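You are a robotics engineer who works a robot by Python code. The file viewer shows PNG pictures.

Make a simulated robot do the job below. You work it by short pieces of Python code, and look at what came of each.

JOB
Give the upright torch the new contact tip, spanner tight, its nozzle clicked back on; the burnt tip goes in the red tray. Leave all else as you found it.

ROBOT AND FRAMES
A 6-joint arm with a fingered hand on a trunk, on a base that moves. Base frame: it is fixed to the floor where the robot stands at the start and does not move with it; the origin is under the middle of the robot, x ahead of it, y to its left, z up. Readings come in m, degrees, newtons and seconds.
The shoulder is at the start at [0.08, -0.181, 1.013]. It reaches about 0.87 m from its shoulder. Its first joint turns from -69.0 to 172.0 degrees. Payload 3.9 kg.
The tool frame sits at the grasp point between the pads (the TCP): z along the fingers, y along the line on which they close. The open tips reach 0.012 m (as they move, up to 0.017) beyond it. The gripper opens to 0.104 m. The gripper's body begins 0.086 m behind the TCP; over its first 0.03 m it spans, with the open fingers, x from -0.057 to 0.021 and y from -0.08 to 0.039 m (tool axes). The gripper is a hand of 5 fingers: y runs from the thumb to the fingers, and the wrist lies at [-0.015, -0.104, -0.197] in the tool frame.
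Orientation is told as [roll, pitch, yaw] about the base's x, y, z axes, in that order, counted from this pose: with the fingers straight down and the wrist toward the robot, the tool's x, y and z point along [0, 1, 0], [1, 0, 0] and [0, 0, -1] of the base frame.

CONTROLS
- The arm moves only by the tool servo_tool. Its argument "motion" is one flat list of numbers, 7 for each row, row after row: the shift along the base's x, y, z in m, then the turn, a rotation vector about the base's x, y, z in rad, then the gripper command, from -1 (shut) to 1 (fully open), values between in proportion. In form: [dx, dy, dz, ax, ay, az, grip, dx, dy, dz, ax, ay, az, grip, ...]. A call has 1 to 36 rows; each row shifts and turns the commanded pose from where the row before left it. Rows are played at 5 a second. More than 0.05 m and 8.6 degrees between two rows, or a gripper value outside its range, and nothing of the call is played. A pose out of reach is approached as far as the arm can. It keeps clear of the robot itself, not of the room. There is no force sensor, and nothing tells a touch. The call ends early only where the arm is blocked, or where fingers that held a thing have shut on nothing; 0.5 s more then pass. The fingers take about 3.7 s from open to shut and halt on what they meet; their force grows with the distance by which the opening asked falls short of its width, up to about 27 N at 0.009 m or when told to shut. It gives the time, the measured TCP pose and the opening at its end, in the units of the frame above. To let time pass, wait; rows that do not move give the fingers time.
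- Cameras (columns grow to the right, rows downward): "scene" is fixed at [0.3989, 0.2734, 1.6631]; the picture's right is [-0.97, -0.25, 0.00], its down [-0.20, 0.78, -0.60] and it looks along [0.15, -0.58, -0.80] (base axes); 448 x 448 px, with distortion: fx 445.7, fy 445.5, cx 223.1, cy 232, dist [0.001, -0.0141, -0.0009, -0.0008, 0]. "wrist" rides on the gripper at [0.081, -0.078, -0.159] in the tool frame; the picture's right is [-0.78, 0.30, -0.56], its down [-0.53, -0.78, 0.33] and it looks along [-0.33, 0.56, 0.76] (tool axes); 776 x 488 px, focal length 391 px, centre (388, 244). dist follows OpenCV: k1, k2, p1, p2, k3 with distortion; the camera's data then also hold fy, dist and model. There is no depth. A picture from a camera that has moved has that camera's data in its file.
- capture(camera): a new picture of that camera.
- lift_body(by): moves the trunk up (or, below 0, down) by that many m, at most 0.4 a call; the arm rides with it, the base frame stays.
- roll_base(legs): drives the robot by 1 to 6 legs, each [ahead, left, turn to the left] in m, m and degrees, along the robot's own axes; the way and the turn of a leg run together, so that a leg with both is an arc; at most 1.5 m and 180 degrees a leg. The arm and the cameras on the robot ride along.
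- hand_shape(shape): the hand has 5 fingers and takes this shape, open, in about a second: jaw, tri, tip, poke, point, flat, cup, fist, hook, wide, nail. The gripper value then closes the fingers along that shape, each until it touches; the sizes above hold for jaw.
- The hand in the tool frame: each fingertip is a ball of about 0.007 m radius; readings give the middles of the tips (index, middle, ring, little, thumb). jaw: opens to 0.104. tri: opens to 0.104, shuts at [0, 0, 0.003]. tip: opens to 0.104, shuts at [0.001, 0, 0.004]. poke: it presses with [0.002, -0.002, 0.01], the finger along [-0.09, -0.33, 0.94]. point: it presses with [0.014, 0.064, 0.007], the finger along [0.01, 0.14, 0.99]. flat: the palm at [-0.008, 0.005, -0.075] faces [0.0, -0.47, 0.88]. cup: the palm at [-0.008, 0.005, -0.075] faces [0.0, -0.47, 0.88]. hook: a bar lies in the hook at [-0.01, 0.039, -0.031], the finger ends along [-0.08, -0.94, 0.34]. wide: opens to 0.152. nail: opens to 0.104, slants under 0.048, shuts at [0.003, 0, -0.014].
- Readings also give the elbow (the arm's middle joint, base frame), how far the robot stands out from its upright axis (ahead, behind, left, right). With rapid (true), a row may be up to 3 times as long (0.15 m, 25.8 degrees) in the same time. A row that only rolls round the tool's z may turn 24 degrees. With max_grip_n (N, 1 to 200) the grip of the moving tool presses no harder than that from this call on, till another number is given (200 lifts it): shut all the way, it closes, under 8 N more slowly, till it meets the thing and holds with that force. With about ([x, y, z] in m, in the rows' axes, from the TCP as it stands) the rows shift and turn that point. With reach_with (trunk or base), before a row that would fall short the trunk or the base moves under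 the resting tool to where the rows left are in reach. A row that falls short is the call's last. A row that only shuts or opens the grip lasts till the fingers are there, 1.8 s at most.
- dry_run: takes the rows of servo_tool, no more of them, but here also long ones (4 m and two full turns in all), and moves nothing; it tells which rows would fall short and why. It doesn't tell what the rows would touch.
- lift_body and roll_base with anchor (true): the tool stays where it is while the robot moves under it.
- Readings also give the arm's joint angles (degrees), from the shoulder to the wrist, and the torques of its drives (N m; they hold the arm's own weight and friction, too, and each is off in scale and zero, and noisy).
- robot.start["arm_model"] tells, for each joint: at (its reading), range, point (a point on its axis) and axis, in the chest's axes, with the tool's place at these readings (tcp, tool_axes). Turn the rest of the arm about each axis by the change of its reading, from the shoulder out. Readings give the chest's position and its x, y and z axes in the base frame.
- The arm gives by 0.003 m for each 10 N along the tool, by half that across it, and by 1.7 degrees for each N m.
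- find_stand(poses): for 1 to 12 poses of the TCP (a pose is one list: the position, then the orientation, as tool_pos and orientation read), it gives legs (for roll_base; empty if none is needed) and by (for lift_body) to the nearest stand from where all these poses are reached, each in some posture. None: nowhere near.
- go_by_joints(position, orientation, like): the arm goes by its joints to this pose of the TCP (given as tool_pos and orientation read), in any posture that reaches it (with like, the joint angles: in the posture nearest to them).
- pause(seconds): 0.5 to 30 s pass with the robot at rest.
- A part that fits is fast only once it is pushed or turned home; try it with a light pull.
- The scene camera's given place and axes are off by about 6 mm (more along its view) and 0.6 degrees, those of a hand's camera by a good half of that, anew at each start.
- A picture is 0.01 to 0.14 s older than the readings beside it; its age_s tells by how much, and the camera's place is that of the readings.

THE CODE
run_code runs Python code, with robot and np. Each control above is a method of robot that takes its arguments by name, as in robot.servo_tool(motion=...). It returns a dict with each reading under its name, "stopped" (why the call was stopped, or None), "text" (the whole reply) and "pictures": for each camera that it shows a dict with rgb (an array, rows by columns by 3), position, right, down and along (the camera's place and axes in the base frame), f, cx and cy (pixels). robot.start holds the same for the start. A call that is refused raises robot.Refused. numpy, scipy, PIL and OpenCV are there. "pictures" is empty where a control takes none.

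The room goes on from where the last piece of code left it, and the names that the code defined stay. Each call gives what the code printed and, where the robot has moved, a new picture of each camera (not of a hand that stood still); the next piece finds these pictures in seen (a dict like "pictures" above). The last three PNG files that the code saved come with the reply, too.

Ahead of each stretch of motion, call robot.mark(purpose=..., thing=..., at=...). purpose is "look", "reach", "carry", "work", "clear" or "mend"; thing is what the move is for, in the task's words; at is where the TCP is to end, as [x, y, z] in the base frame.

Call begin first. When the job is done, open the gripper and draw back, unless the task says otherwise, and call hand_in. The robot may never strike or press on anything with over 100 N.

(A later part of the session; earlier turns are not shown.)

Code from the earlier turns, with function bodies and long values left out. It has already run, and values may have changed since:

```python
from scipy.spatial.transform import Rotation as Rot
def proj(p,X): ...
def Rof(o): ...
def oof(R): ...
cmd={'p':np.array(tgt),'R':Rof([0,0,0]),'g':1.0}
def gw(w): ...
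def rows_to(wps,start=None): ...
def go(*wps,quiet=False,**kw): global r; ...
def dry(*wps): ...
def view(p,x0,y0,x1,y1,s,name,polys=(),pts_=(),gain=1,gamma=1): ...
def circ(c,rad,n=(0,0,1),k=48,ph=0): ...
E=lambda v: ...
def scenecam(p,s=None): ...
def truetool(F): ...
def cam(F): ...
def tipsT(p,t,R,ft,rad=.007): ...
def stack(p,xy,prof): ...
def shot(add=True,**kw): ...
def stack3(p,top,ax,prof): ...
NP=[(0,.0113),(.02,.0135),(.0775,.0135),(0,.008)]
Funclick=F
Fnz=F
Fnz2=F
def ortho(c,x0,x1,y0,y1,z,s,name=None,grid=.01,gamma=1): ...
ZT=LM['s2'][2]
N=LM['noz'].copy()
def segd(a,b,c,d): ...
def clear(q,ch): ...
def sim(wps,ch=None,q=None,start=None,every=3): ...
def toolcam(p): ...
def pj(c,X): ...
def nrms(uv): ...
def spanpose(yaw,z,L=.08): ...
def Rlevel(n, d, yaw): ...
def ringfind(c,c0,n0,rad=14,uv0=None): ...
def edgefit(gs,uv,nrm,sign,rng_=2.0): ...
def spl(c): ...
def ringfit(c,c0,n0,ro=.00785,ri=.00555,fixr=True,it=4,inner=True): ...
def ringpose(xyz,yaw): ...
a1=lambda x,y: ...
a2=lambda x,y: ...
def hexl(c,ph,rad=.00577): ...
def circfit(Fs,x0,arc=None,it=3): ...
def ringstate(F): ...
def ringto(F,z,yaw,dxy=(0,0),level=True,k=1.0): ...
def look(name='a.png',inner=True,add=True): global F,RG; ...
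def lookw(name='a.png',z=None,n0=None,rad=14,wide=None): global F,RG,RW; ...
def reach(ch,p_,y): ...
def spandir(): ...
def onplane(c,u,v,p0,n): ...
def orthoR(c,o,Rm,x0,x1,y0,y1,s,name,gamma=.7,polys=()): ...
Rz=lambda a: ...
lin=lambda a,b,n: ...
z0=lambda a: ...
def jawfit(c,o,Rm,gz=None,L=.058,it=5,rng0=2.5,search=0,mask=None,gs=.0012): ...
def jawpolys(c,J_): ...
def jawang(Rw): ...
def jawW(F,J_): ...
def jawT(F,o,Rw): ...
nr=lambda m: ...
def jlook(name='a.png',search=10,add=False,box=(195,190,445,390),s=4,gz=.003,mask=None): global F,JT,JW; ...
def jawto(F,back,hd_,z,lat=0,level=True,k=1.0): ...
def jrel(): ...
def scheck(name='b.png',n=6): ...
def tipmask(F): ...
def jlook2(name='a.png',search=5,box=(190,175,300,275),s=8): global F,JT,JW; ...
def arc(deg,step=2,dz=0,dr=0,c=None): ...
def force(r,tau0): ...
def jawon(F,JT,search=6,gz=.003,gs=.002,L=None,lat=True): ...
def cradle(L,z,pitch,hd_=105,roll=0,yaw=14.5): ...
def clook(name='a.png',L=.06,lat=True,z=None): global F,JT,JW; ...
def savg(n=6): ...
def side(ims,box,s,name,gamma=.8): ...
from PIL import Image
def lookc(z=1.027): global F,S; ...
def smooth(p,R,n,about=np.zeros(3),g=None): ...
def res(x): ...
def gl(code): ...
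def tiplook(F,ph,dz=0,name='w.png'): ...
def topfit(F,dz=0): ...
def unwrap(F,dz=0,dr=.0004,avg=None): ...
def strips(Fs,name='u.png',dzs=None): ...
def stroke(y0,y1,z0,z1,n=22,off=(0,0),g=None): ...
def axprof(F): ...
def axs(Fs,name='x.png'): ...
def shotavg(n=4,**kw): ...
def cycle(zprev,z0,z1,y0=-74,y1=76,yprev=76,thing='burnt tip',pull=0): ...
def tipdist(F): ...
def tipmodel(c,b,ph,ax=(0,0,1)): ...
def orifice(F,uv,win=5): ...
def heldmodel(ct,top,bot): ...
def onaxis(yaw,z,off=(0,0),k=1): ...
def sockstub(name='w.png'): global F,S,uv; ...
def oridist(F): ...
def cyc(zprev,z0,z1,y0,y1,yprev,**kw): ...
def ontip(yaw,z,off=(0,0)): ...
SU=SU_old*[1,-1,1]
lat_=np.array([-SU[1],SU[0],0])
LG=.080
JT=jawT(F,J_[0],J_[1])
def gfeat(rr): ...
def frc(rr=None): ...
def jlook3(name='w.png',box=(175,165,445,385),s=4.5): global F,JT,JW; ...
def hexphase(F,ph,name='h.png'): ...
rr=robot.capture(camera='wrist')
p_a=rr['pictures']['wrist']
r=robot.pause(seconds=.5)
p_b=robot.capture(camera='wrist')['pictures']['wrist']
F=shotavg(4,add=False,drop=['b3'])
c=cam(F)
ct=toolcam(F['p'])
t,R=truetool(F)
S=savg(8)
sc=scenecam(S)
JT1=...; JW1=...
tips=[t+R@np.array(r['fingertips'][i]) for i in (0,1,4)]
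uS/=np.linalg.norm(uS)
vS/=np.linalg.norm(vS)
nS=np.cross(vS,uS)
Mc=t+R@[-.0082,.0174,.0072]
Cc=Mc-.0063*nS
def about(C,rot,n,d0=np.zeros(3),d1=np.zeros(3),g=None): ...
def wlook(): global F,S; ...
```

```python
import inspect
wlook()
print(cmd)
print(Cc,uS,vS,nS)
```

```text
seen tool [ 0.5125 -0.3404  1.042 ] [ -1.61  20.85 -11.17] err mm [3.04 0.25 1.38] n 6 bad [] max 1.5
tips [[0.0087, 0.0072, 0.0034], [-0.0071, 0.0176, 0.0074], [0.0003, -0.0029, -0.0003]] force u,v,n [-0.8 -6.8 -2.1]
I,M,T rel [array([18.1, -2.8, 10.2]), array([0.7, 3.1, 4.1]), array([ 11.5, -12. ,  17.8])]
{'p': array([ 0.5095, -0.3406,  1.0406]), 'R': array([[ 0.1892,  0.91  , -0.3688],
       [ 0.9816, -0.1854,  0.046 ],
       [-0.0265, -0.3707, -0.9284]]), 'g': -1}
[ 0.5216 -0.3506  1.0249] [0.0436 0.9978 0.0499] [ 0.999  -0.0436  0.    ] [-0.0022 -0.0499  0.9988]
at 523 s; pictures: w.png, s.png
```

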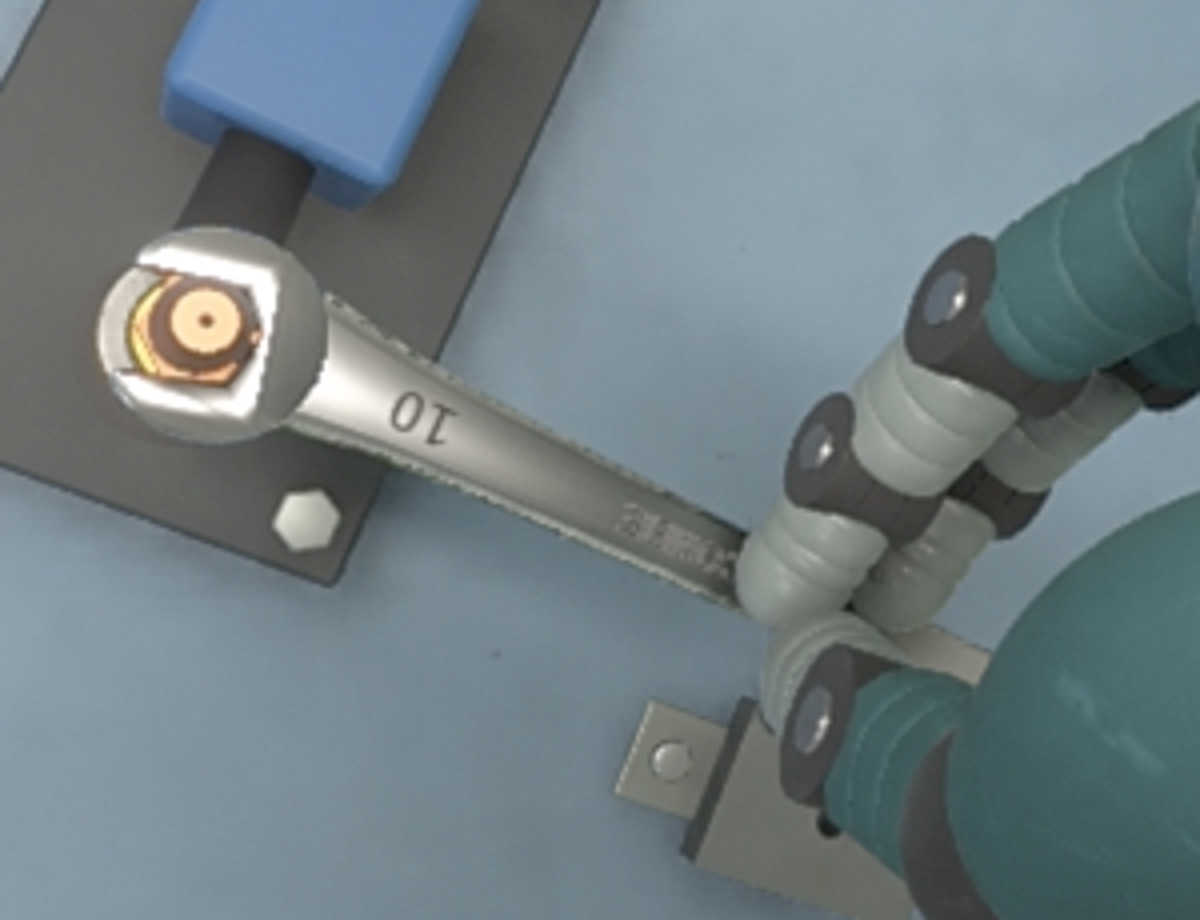

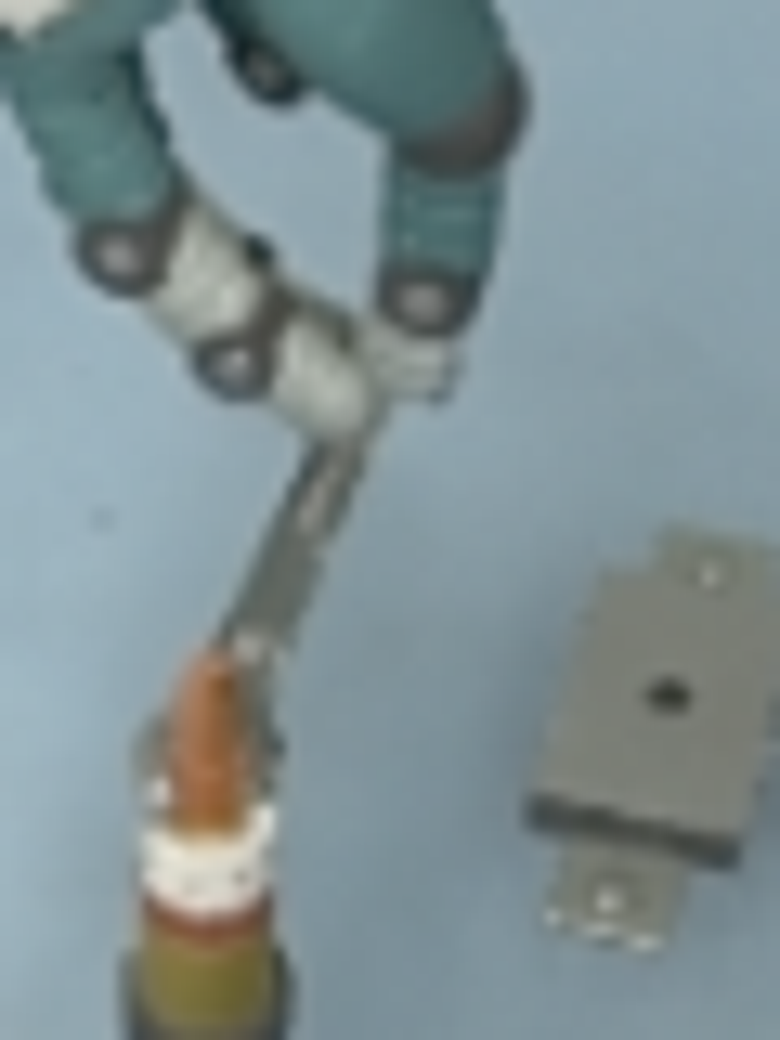

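```python
robot.mark(purpose="mend",thing="spanner",at=[float(x) for x in cmd['p']])
go(dict(p=cmd['p']-vS*0.0006,g=gw(0.016),gnow=True,n=1),dict(p=cmd['p']-vS*0.0012-nS*0.0003,n=4))
wlook();print(r['fingertips'],r['opening'] if 'opening' in r else r.keys())
```

```text
t 525.0 stopped None pos [0.5116, -0.3401, 1.0423] ori [-1.3, 21.0, -11.0] w 0.0181 
 q [29.9, 34.1, 0.0, 95.5, 29.5, -109.1, 14.5] tau [10.96, 6.2, -0.5, 3.11, -0.79, -1.07, -0.03]
seen tool [ 0.5113 -0.3398  1.0414] [ -1.3   21.05 -11.  ] err mm [3.01 0.71 1.09] n 5 bad [] max 1.5
tips [[0.008, 0.0125, 0.0029], [-0.008, 0.0182, 0.0047], [-0.0015, -0.016, 0.0031]] force u,v,n [-0.5 -5.3 -3.4]
I,M,T rel [array([17.1,  0.9,  8.3]), array([0.3, 3.2, 5.7]), array([ 12.1, -26.8,  18.8])]
[[0.008, 0.0125, 0.0029], [-0.008, 0.0182, 0.0047], [-0.0256, -0.0069, -0.0563], [-0.0378, -0.0084, -0.0626], [-0.0015, -0.016, 0.0031]] dict_keys(['stopped', 'text', 'time', 'tool_pos', 'orientation', 'width', 'shape', 'fingertips', 'joint angles', 'joint torques', 'elbow', "joints allow a turn about the tool's z of", 'trunk travel left (down, up)', 'robot x, y, heading', 'stands out', 'chest position', 'chest axes', 'pictures'])
at 525 s; pictures: scene, wrist, w.png, s.png
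```

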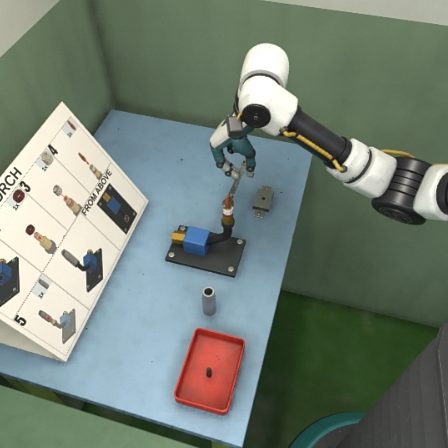

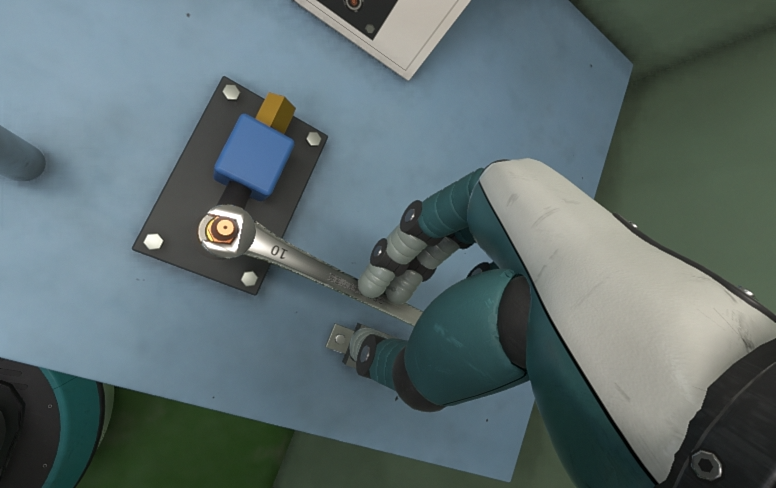

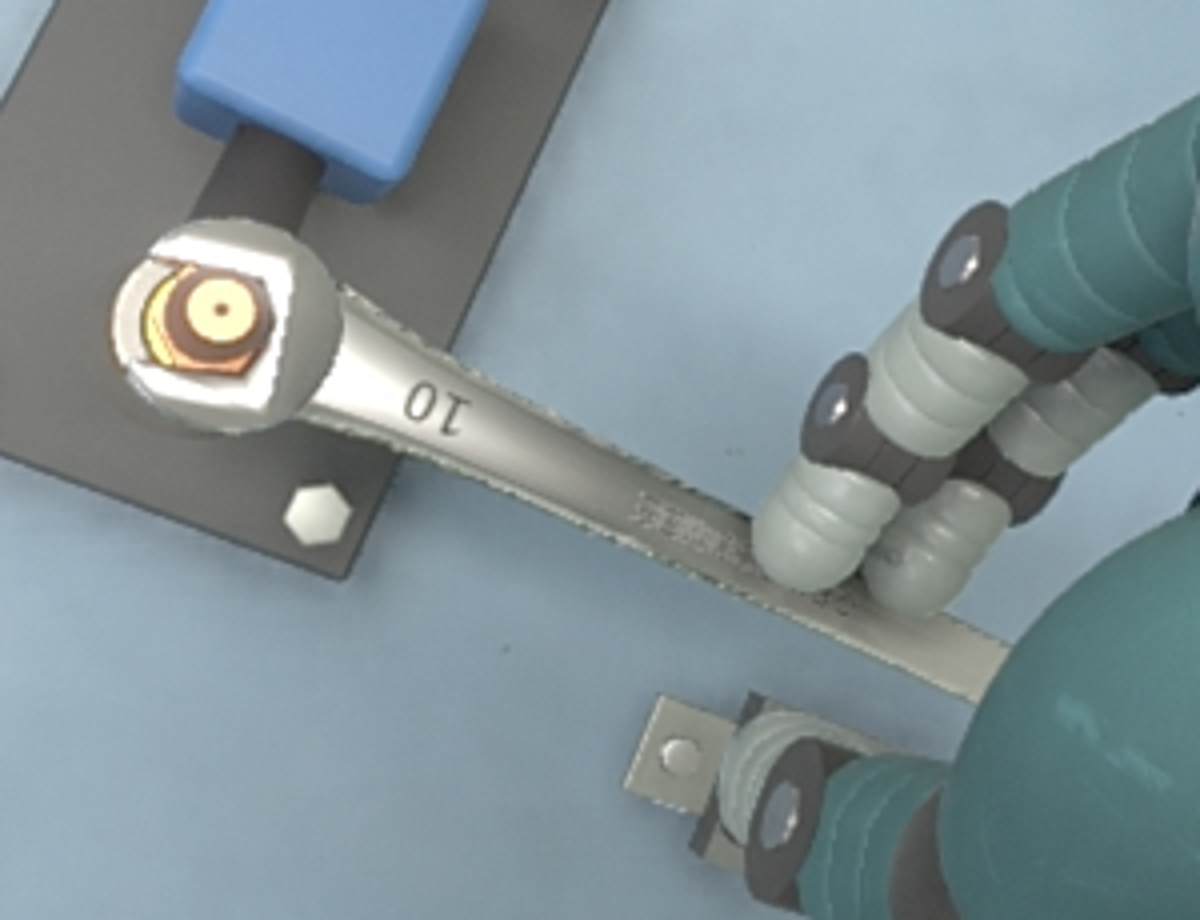

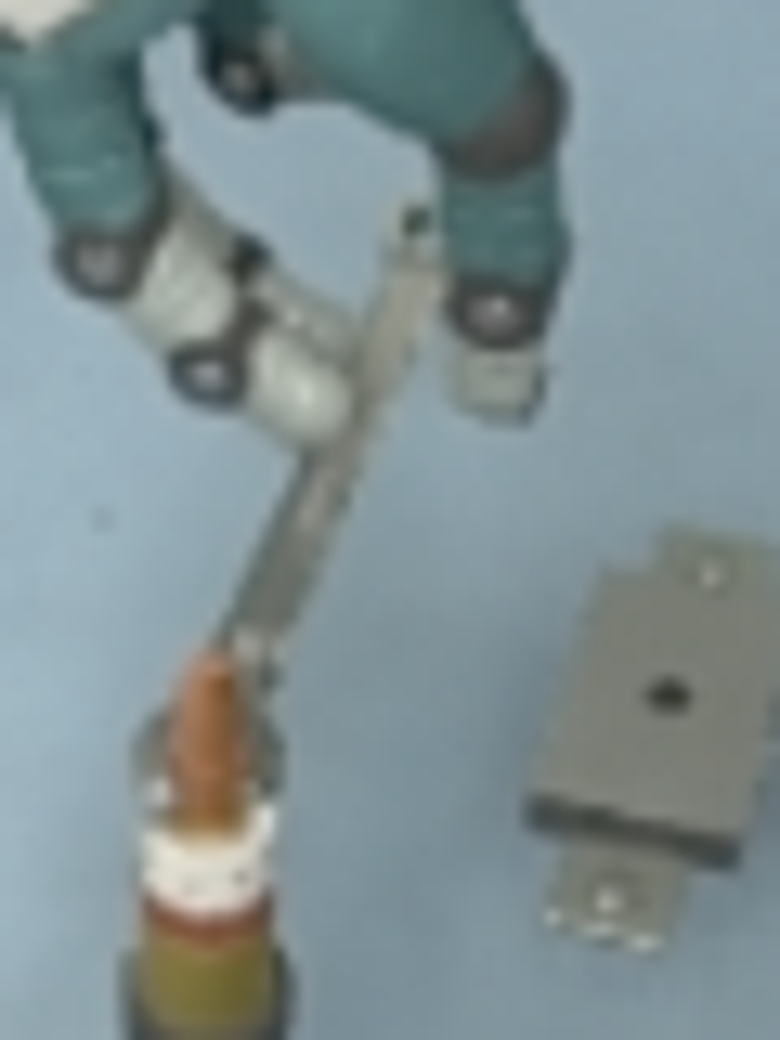

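```python
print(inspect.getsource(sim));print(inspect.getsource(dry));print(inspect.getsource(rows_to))
UVN=np.stack([uS,vS,nS],1)
def rollpath(tip,cdir,rots,Rb=0.0065,bias=None,st=None):
    # rots: list of (rotvec in uvn, n); ball rolls on the edge without slip
    p,R=(cmd['p'].copy(),cmd['R'].copy()) if st is None else st
    c=UVN@(np.array(cdir)/np.linalg.norm(cdir))*Rb;out=[];N_=sum(n for _,n in rots)
    B=p+R@np.array(tip)
    for rv,n in rots:
        d=UVN@np.array(rv)/n
        for i in range(n):
            B=B+np.cross(d,c)+(0 if bias is None else UVN@np.array(bias)/N_)
            c=E(uS*(d@uS))@c;R=E(d)@R
            out.append(dict(p=B-R@np.array(tip),R=R,n=1))
    return out
def rv(a,b):
    a=np.array(a,float);b=np.array(b,float);a/=np.linalg.norm(a);b/=np.linalg.norm(b);k=np.cross(a,b);return k/np.linalg.norm(k)*np.arccos(a@b)
Mt=np.array(r['fingertips'][1]);It=np.array(r['fingertips'][0])
d0=UVN.T@cmd['R']@(It-Mt)*1000;print(d0)
seq=[d0,(16.7,2.6,-.5),(16,4.3,-4.2),(14.3,4,-8.2)]
W=rollpath(Mt,(0,3.2,5.7),[(rv(a,b),5) for a,b in zip(seq,seq[1:])])
for w in W[4::5]:print(w['p'],oof(w['R']),'cam',w['p']+w['R']@[.081,-.078,-.159],'knuckle',w['p']+w['R']@[.024,.03,-.09])
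print(sim(*W))
```

```text
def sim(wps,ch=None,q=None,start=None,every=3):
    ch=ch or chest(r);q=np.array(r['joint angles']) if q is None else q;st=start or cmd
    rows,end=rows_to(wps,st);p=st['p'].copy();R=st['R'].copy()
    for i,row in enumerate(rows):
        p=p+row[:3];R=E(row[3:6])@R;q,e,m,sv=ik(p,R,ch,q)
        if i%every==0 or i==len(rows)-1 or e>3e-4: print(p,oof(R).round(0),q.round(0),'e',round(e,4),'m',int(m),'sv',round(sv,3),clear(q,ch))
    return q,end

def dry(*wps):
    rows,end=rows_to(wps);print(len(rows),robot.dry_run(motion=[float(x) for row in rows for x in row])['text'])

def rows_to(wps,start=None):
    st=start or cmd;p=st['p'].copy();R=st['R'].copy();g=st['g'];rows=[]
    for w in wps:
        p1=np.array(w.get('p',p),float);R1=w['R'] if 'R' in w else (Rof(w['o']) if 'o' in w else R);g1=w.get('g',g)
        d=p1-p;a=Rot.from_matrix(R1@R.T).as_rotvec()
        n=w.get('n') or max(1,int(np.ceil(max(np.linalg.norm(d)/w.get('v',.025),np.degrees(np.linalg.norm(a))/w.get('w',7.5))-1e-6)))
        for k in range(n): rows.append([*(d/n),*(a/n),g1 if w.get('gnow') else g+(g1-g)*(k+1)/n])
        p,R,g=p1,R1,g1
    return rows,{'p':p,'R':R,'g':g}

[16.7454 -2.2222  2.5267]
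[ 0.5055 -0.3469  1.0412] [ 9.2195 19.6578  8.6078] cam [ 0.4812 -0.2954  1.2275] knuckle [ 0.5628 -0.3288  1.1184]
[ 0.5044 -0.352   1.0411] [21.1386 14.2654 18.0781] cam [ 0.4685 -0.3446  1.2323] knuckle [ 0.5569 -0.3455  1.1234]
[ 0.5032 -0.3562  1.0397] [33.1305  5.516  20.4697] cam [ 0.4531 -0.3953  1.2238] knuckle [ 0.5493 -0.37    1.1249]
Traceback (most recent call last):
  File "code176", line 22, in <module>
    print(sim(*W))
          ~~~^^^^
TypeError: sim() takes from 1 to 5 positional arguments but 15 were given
at 525 s; pictures: none, as the robot has not moved
```

```python
def rollpath(tip,cdir,rots,Rb=0.0065,bias=None,st=None):
    # rots: list of (rotvec in base axes, n); ball rolls on the edge without slip
    p,R=(cmd['p'].copy(),cmd['R'].copy()) if st is None else st
    c=UVN@(np.array(cdir)/np.linalg.norm(cdir))*Rb;out=[];N_=sum(n for _,n in rots)
    B=p+R@np.array(tip)
    for a_,n in rots:
        d=np.array(a_)/n
        for i in range(n):
            B=B+np.cross(d,c)+(0 if bias is None else UVN@np.array(bias)/N_)
            c=E(uS*(d@uS))@c;R=E(d)@R
            out.append(dict(p=B-R@np.array(tip),R=R,n=1))
    return out
def rvw(a,b): return rv(UVN@np.array(a,float),UVN@np.array(b,float))
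W=rollpath(Mt,(0,3.2,5.7),[(rvw(a,b),5) for a,b in zip(seq,seq[1:])])
for w in W[4::5]:print(w['p'],oof(w['R']),'cam',w['p']+w['R']@[.081,-.078,-.159],'knuckle',w['p']+w['R']@[.024,.03,-.09],'I-M',UVN.T@w['R']@(It-Mt)*1000, 'ydir',UVN.T@w['R'][:,1])
sim(W,every=2);
```

```text
[ 0.5127 -0.3355  1.0383] [-12.6205  20.2208 -31.7378] cam [ 0.5507 -0.2252  1.1943] knuckle [ 0.5836 -0.3287  1.1055] I-M [16.8694  2.6264 -0.5051] ydir [-0.475   0.8188 -0.3223]
[ 0.515  -0.3322  1.0349] [-24.6344  14.9399 -41.3603] cam [ 0.5723 -0.1963  1.1621] knuckle [ 0.5899 -0.3191  1.0966] I-M [15.989   4.2971 -4.1971] ydir [-0.6183  0.7524 -0.2272]
[ 0.5158 -0.33    1.0306] [-38.1394   8.5213 -44.441 ] cam [ 0.582  -0.1682  1.1164] knuckle [ 0.595  -0.3034  1.0815] I-M [14.3991  4.0277 -8.2568] ydir [-0.6676  0.7356 -0.115 ]
Traceback (most recent call last):
  File "code177", line 16, in <module>
    sim(W,every=2);
    ~~~^^^^^^^^^^^
  File "code30", line 15, in sim
    p=p+row[:3];R=E(row[3:6])@R;q,e,m,sv=ik(p,R,ch,q)
                                         ~~^^^^^^^^^^
  File "code6", line 18, in ik
    a,b,J=fkJ(q,ch);e=np.r_[p-a,.3*rv(R@b.T)]
                                   ~~^^^^^^^
TypeError: rv() missing 1 required positional argument: 'b'
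at 525 s; pictures: none, as the robot has not moved
```

```python
def rv(R): return Rot.from_matrix(R).as_rotvec()
def rvw(a,b):
    a=UVN@np.array(a,float);b=UVN@np.array(b,float);a/=np.linalg.norm(a);b/=np.linalg.norm(b);k=np.cross(a,b);return k/np.linalg.norm(k)*np.arccos(a@b)
sim(W,every=2);dry(*W)
import types
used=set()
for k_,f_ in list(globals().items()):
    if isinstance(f_,types.FunctionType) and f_.__globals__ is globals(): used|=set(f_.__code__.co_names)
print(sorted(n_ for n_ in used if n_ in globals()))
```

```text
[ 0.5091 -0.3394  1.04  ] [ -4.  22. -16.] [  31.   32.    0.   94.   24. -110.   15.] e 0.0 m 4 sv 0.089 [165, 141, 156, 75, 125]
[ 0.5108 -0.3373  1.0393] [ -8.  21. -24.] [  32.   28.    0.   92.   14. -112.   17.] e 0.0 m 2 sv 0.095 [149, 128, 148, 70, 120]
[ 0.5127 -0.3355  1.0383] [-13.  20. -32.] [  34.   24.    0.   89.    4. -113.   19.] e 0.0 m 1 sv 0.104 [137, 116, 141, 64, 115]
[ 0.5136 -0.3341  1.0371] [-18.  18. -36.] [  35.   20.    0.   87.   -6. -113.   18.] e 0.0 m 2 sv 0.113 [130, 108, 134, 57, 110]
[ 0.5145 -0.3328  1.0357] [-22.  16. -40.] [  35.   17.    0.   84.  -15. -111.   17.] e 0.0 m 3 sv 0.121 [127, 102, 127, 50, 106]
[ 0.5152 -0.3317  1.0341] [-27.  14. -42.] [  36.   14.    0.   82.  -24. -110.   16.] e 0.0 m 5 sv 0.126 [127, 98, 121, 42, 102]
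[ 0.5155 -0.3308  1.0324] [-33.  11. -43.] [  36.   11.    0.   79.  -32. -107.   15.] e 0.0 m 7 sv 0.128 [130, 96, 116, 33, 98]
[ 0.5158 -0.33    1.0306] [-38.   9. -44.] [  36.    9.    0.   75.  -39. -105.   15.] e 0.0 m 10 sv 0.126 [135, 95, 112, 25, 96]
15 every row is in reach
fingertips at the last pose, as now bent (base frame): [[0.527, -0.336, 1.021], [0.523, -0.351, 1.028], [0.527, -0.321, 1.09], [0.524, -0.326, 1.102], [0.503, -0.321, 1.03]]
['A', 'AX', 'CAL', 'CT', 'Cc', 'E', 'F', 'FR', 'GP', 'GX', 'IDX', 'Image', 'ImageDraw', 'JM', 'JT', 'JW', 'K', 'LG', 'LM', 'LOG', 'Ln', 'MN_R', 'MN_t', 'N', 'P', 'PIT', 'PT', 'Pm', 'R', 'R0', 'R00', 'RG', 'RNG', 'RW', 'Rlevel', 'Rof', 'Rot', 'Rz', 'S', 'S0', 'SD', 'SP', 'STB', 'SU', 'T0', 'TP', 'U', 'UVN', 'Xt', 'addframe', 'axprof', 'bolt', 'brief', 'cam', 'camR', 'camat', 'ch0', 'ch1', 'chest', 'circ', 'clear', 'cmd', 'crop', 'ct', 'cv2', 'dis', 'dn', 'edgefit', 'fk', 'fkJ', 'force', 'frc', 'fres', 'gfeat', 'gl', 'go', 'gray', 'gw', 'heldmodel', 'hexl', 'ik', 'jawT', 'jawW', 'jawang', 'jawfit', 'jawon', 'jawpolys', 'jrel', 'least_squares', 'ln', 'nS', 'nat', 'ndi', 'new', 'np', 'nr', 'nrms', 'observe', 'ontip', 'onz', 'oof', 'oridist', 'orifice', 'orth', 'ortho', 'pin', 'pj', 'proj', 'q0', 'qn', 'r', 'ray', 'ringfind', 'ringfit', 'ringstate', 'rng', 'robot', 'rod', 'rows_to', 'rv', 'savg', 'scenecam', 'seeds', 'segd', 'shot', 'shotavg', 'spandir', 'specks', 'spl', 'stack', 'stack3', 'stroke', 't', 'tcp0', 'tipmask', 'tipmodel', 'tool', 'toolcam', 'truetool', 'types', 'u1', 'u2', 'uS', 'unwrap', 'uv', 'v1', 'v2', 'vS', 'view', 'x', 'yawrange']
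at 525 s; pictures: scene, wrist
```

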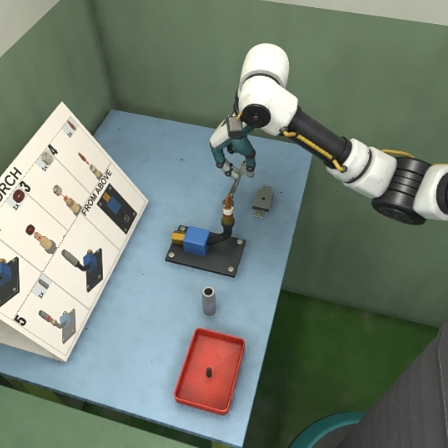

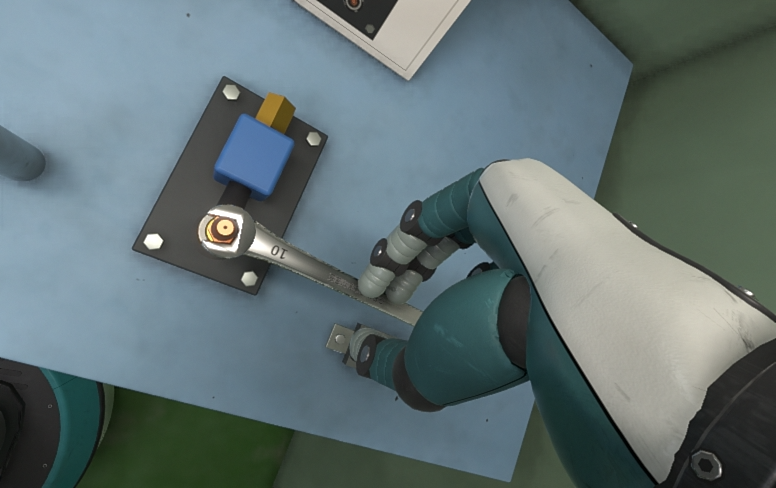

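```python
W=rollpath(Mt,(0,3.2,5.7),[(rvw(d0,(16.9,0.2,0.6)),6)],bias=(0,-0.0012,0))
for i,w in enumerate(W): w.update(g=gw(0.022),gnow=True)
sim(W,every=5)
robot.mark(purpose="mend",thing="spanner",at=[float(x) for x in W[-1]['p']])
go(*W);wlook()
```

```text
[ 0.5084 -0.34    1.0402] [ -3.  22. -13.] [  30.   33.    0.   94.   27. -110.   15.] e 0.0 m 5 sv 0.087 [169, 144, 159, 77, 127]
[ 0.5091 -0.3374  1.0391] [ -9.  21. -22.] [  31.   28.    0.   93.   14. -112.   16.] e 0.0 m 3 sv 0.095 [152, 129, 148, 69, 119]
t 527.4 stopped None pos [0.5088, -0.3388, 1.0389] ori [-8.7, 21.0, -22.3] w 0.0214 
 q [31.7, 27.3, 0.0, 93.5, 13.3, -112.6, 16.1] tau [13.85, 5.63, -0.11, 4.42, -0.93, 0.14, 0.14]
seen tool [ 0.5091 -0.3382  1.0384] [ -8.71  20.99 -22.29] err mm [-0.03 -0.81 -0.73] n 8 bad ['b2'] max 1.7
tips [[0.0085, 0.018, 0.0037], [-0.0091, 0.0174, 0.0043], [0.0008, -0.019, 0.0028]] force u,v,n [-0.2  0.1 -1.2]
I,M,T rel [array([14.3,  3.7,  1.7]), array([-2.1, -2. ,  4.7]), array([ 19.4, -30.6,  16.6])]
at 527 s; pictures: scene, wrist, w.png, s.png
```

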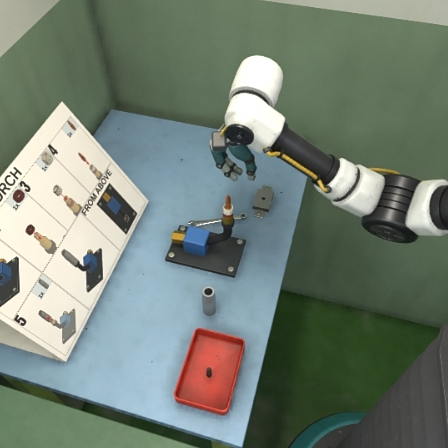

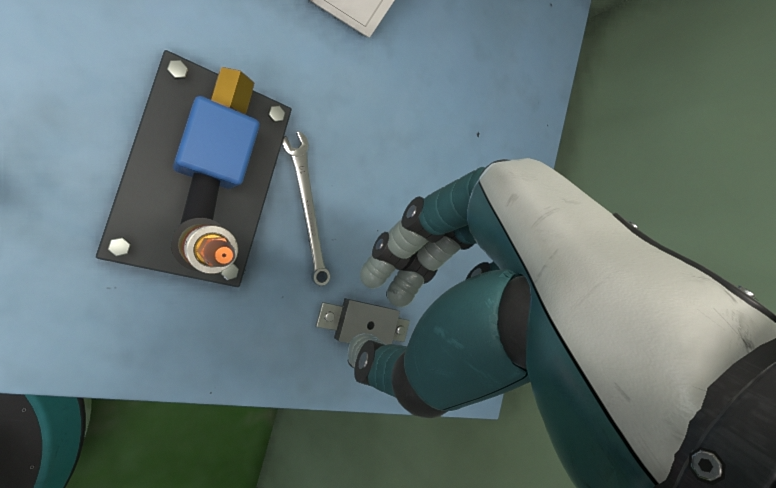

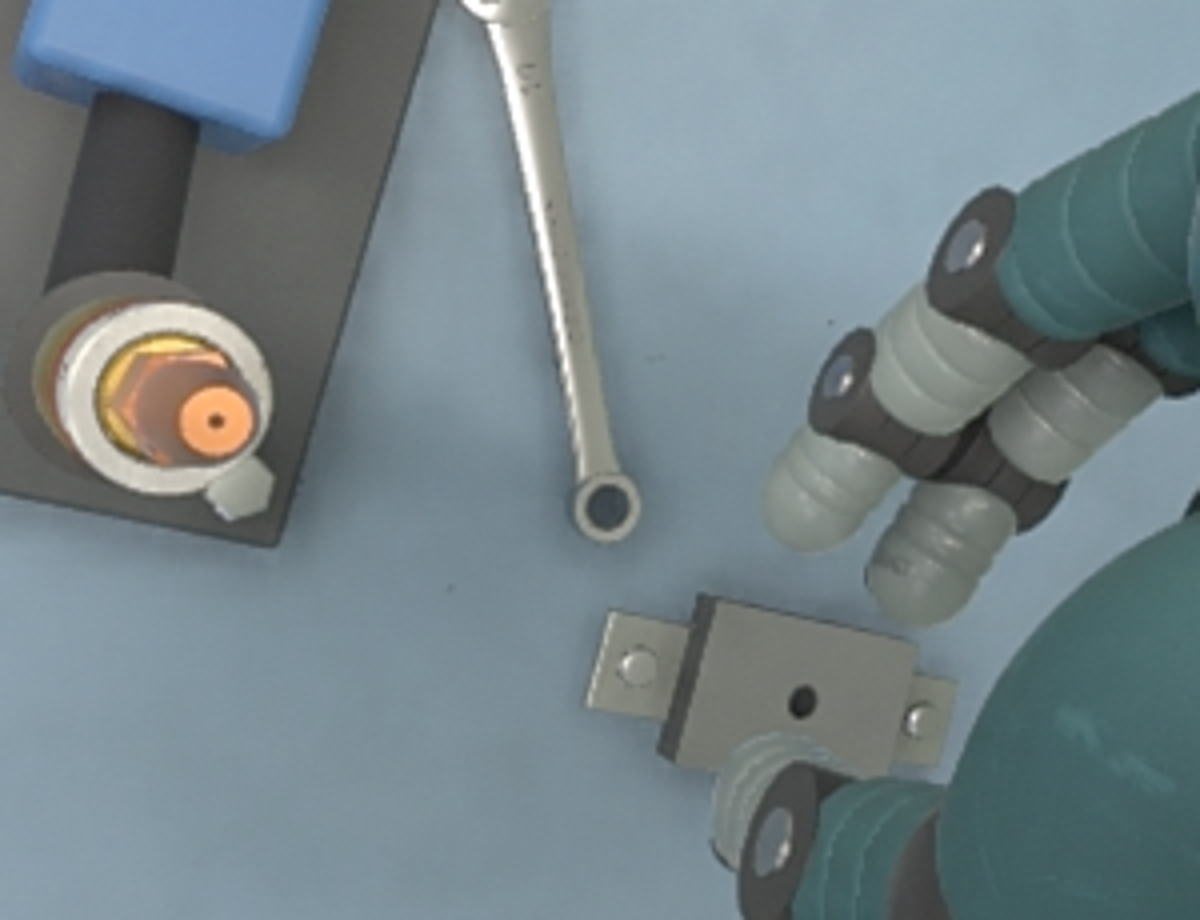

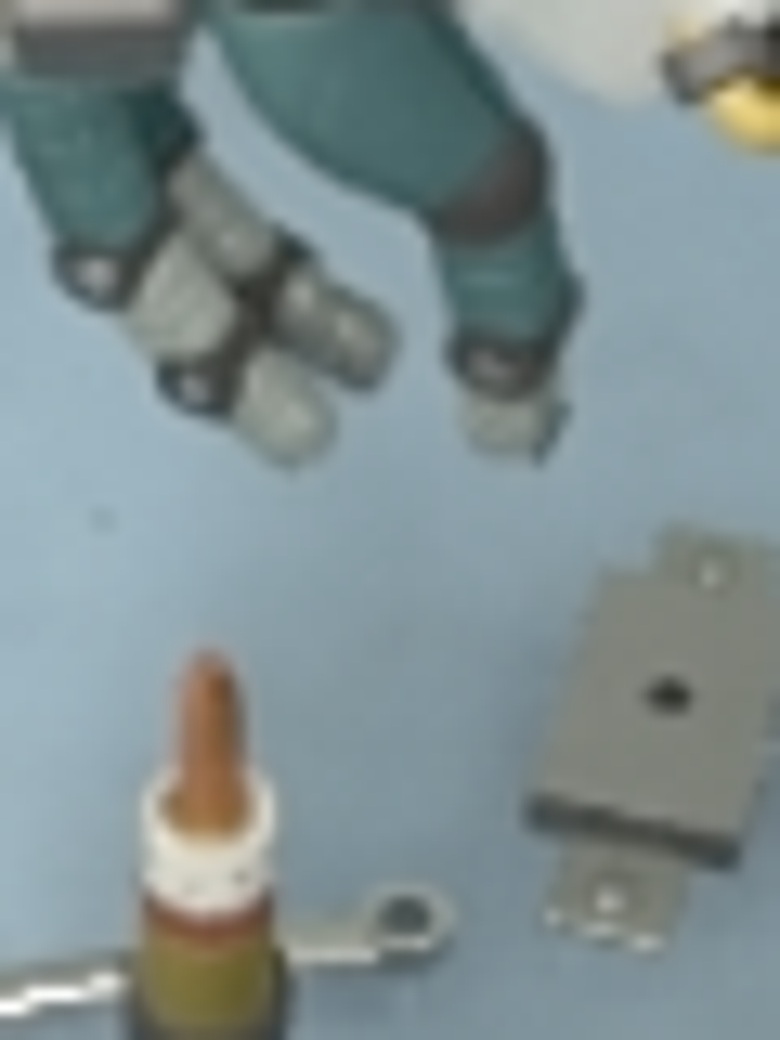

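```python
Ff=shotavg(6,add=False,drop=['b2']);c=cam(Ff)
ortho(c,.49,.67,-.42,-.29,ZT+.003,6000,'o.png',gamma=.8)
hexphase(Ff,[-14.5])
Sf=savg(4);view(Sf,150,170,290,420,4,'s.png')
```

```text
seen tool [ 0.509  -0.3381  1.0384] [ -8.72  20.98 -22.3 ] err mm [-0.07 -0.75 -0.76] n 9 bad [] max 1.5
at 527 s; pictures: o.png, h.png, s.png
```

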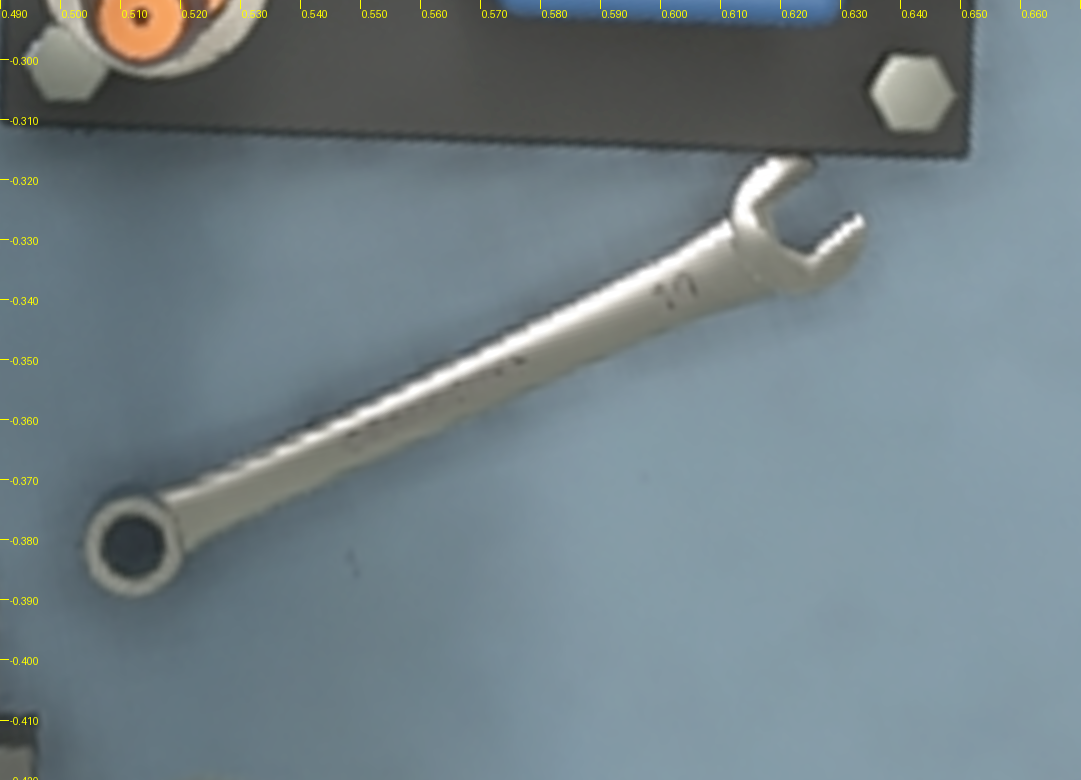

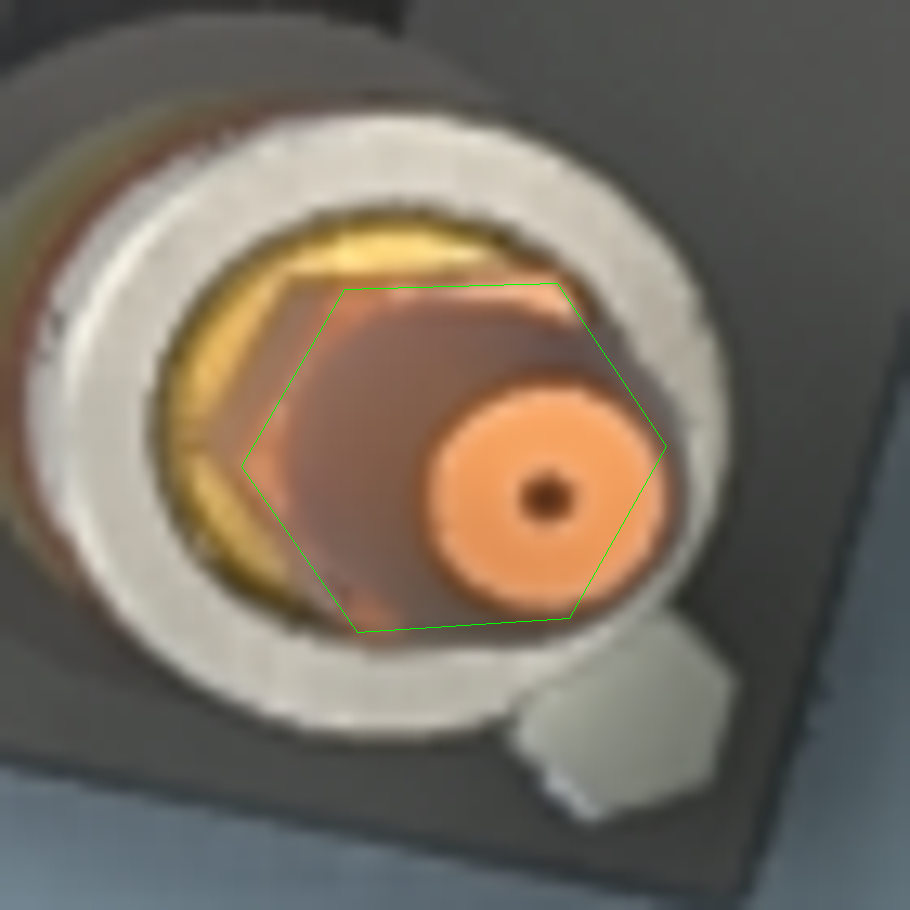

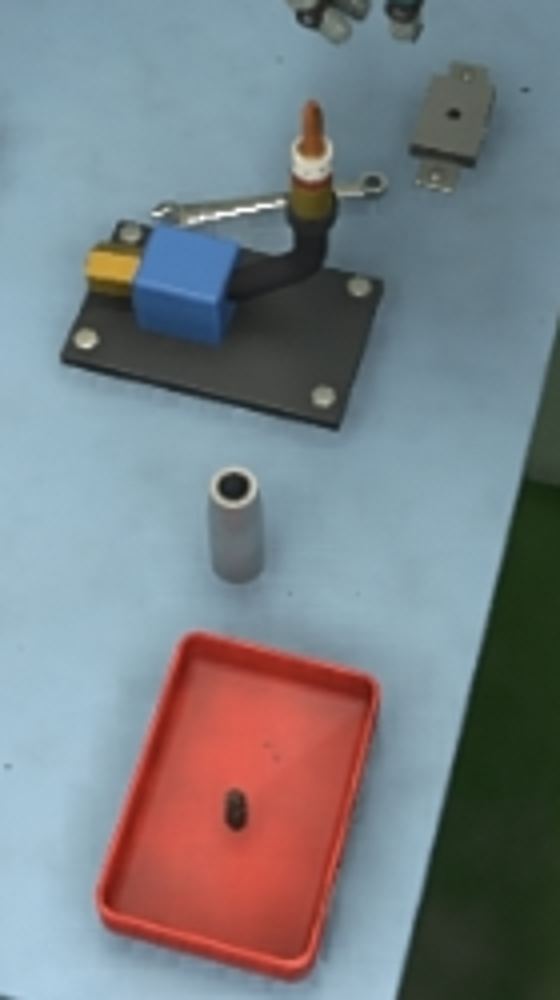

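```python
ims=[]
for nm in ['Fgrip','Funclick','Fup','Fnz','Fnz2','Fnz3']:
    F_=globals()[nm];t_,R_=truetool(F_);print(nm,t_,oof(R_),F_.keys())
    ims.append(F_['p']['rgb'][120:440,200:560])
Image.fromarray(np.vstack([np.hstack(ims[:3]),np.hstack(ims[3:])])).resize((1620,960),Image.BICUBIC).save('a.png')
sc=scenecam(Sf)
view(Sf,190,280,230,325,20,'s.png',stack3(sc,[.526,-.124,ZT+.0775],[0,0,1],NP))
```

```text
Fgrip [ 0.5203 -0.2571  1.0274] [ 0.0533 -0.0551  0.0375] dict_keys(['p', 'r', 'o', 'cam', 'c', 'x'])
Funclick [ 0.5199 -0.2632  1.0312] [0.1032 0.0123 0.0018] dict_keys(['p', 'r', 'o', 'cam', 'c', 'x'])
Fup [ 0.5193 -0.2641  1.1233] [ 0.0484 -0.0116  0.0095] dict_keys(['p', 'r', 'o', 'cam', 'c', 'x'])
Fnz [ 0.5248 -0.1282  0.9005] [ 1.3943 -0.9794 12.0324] dict_keys(['p', 'r', 'o', 'cam', 'c', 'x'])
Fnz2 [ 0.525  -0.128   0.8985] [ 1.3891 -1.0256 12.0103] dict_keys(['p', 'r', 'o', 'cam', 'c', 'x'])
Fnz3 [ 0.5243 -0.128   0.9753] [ 1.3799 -1.0694 12.015 ] dict_keys(['p', 'r', 'o', 'cam', 'c', 'x'])
at 527 s; pictures: a.png, s.png
```

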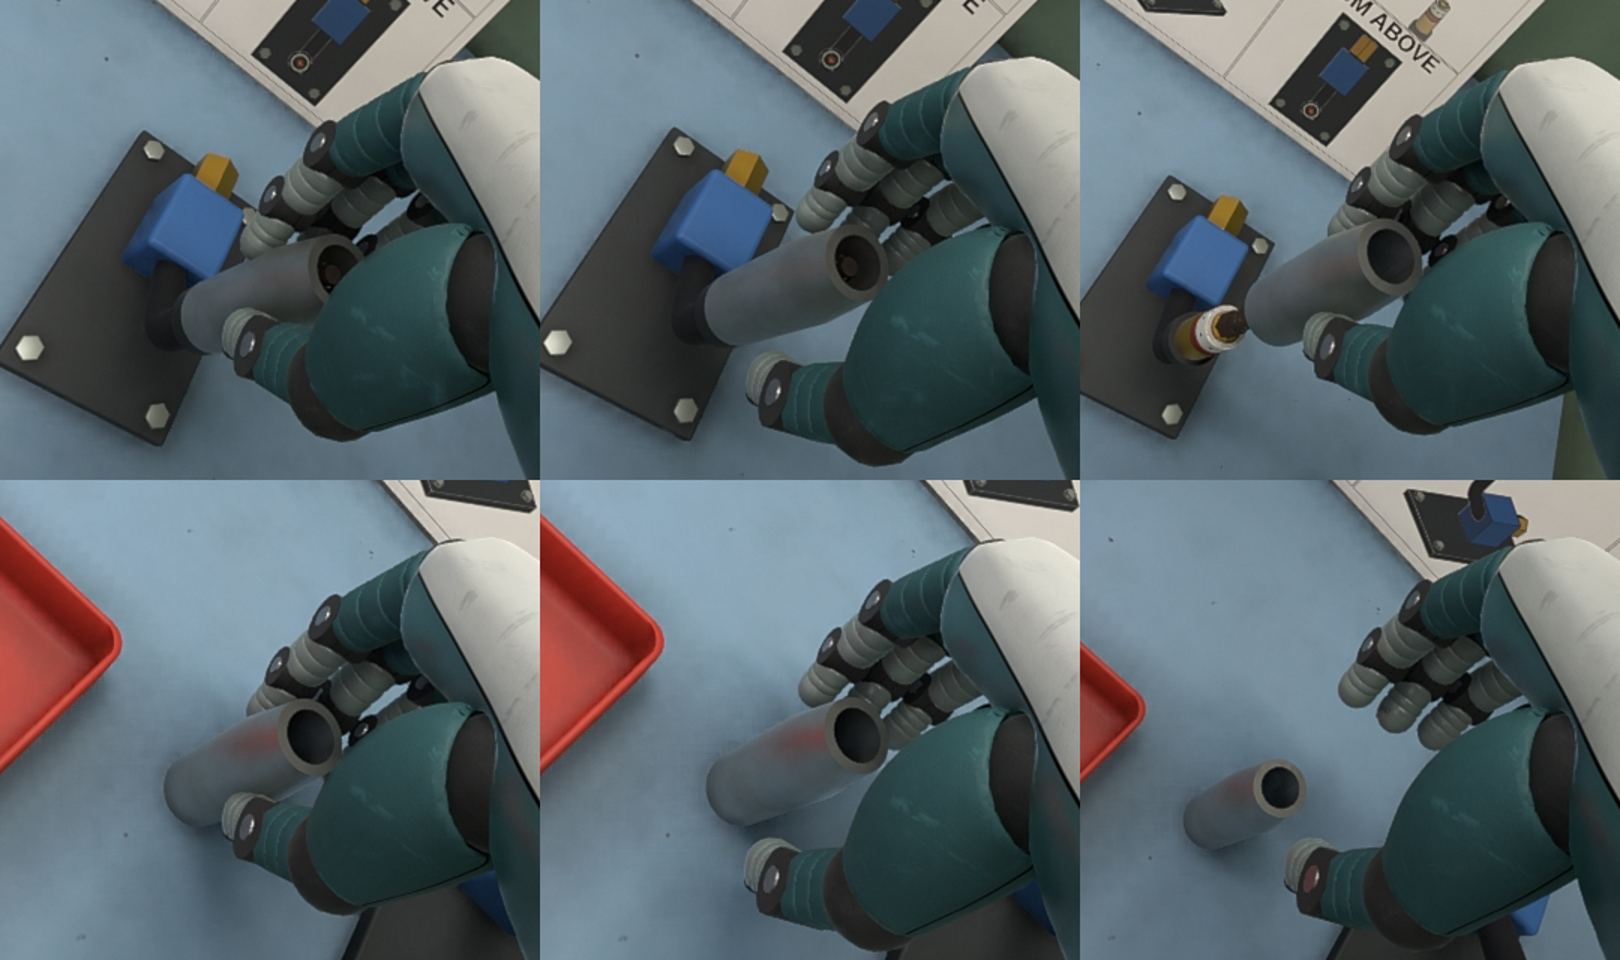

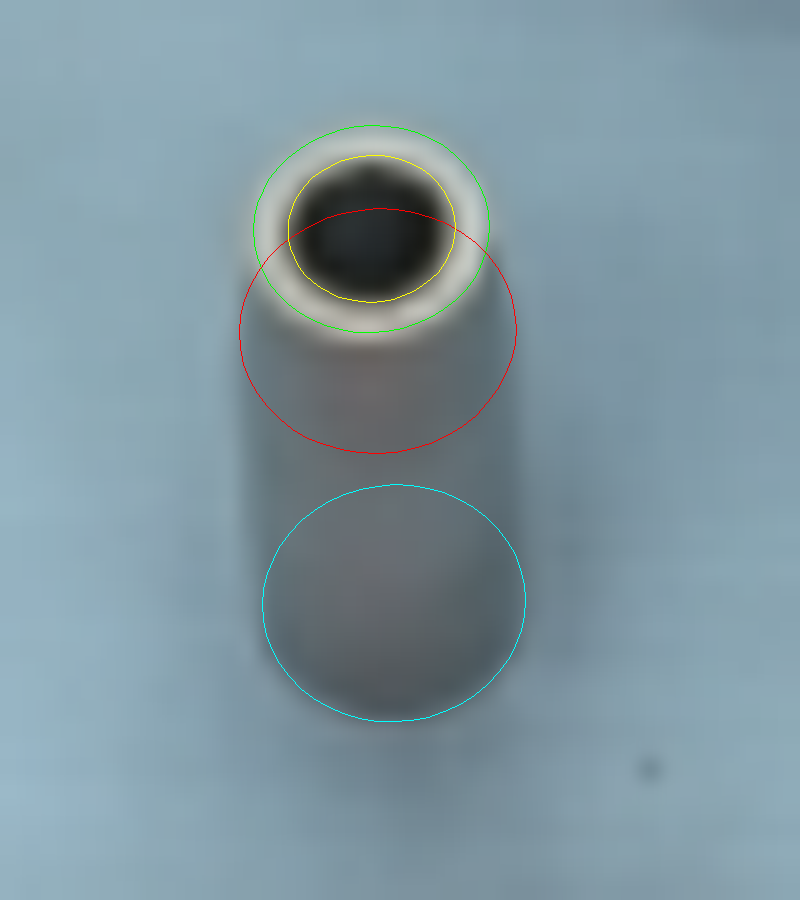

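```python
NZ=dict(L=.0775,R=.0135,Rt=.0113,Ri=.008)
def nozpts(c,x,NZ=NZ):
    top=x[:3];ax=np.array([x[3],x[4],1.]);ax/=np.linalg.norm(ax);bot=top-ax*NZ['L']
    v=c['position']-top;v=v-ax*(v@ax);D=np.linalg.norm(v);v/=D;s=np.cross(ax,v);th=np.arccos(NZ['R']/D)
    arc_=lambda C,rad,a:C+rad*(np.outer(np.cos(a),v)+np.outer(np.sin(a),s))
    al=np.linspace(0,2*np.pi,48,endpoint=False)
    cur=[arc_(top,NZ['Rt'],al),arc_(top,NZ['Ri'],al),arc_(bot,NZ['R'],np.linspace(-th,th,36))]
    for sg in(-1,1):cur.append(top+NZ['R']*(np.cos(th)*v+sg*np.sin(th)*s)-np.outer(np.linspace(.024,.075,24),ax))
    out=[];ns=[]
    for k in cur:
        u_=pj(c,k);d=np.gradient(u_,axis=0);d/=np.linalg.norm(d,axis=1)[:,None];out.append(u_);ns.append(d[:,::-1]*[1,-1])
    return out,ns
from matplotlib.path import Path as _P
```

```text
Traceback (most recent call last):
  File "code184", line 13, in <module>
    from matplotlib.path import Path as _P
ModuleNotFoundError: No module named 'matplotlib'
at 527 s; pictures: none, as the robot has not moved
```

```python
for nm in ['Fgrip','Funclick','Fup','Fnz','Fnz2']:
    F_=globals()[nm];print(nm,F_['r']['width'],F_['r']['fingertips'])
xN=np.array([.526,-.124,ZT+.0775,0,0])
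c=cam(Fnz2);view(c,290,245,450,385,7,'a.png',nozpts(c,xN)[0],gamma=.7)
c=cam(Fnz);view(c,290,245,450,385,7,'b.png',nozpts(c,xN)[0],gamma=.7)
c=cam(Funclick);view(c,290,245,450,385,7,'c.png',nozpts(c,np.r_[N+[0,0,.0014],0,0])[0],gamma=.7)
```

```text
Fgrip 0.0171 [[0.0062, 0.0151, 0.0034], [-0.0114, 0.0193, 0.0037], [-0.0283, 0.0116, 0.0002], [-0.042, 0.0137, -0.0119], [0.0014, -0.0157, 0.0017]]
Funclick 0.0412 [[0.0058, 0.0268, 0.0043], [-0.0111, 0.0275, 0.0037], [-0.0277, 0.0278, 0.0003], [-0.0424, 0.0309, -0.0118], [0.0002, -0.0295, 0.0028]]
Fup 0.0172 [[0.0063, 0.02, 0.0041], [-0.0109, 0.0153, 0.0046], [-0.0272, 0.0108, 0.0009], [-0.0428, 0.0142, -0.0119], [-0.0005, -0.0141, 0.0031]]
Fnz 0.017 [[0.0063, 0.02, 0.0041], [-0.0109, 0.0153, 0.0046], [-0.0272, 0.0108, 0.0009], [-0.0428, 0.0142, -0.0119], [0.0016, -0.0154, 0.0032]]
Fnz2 0.0456 [[0.0065, 0.0305, 0.0036], [-0.0117, 0.0298, 0.0036], [-0.0271, 0.0307, 0.0017], [-0.0428, 0.0317, -0.0127], [-0.0003, -0.0307, 0.003]]
at 527 s; pictures: a.png, b.png, c.png
```

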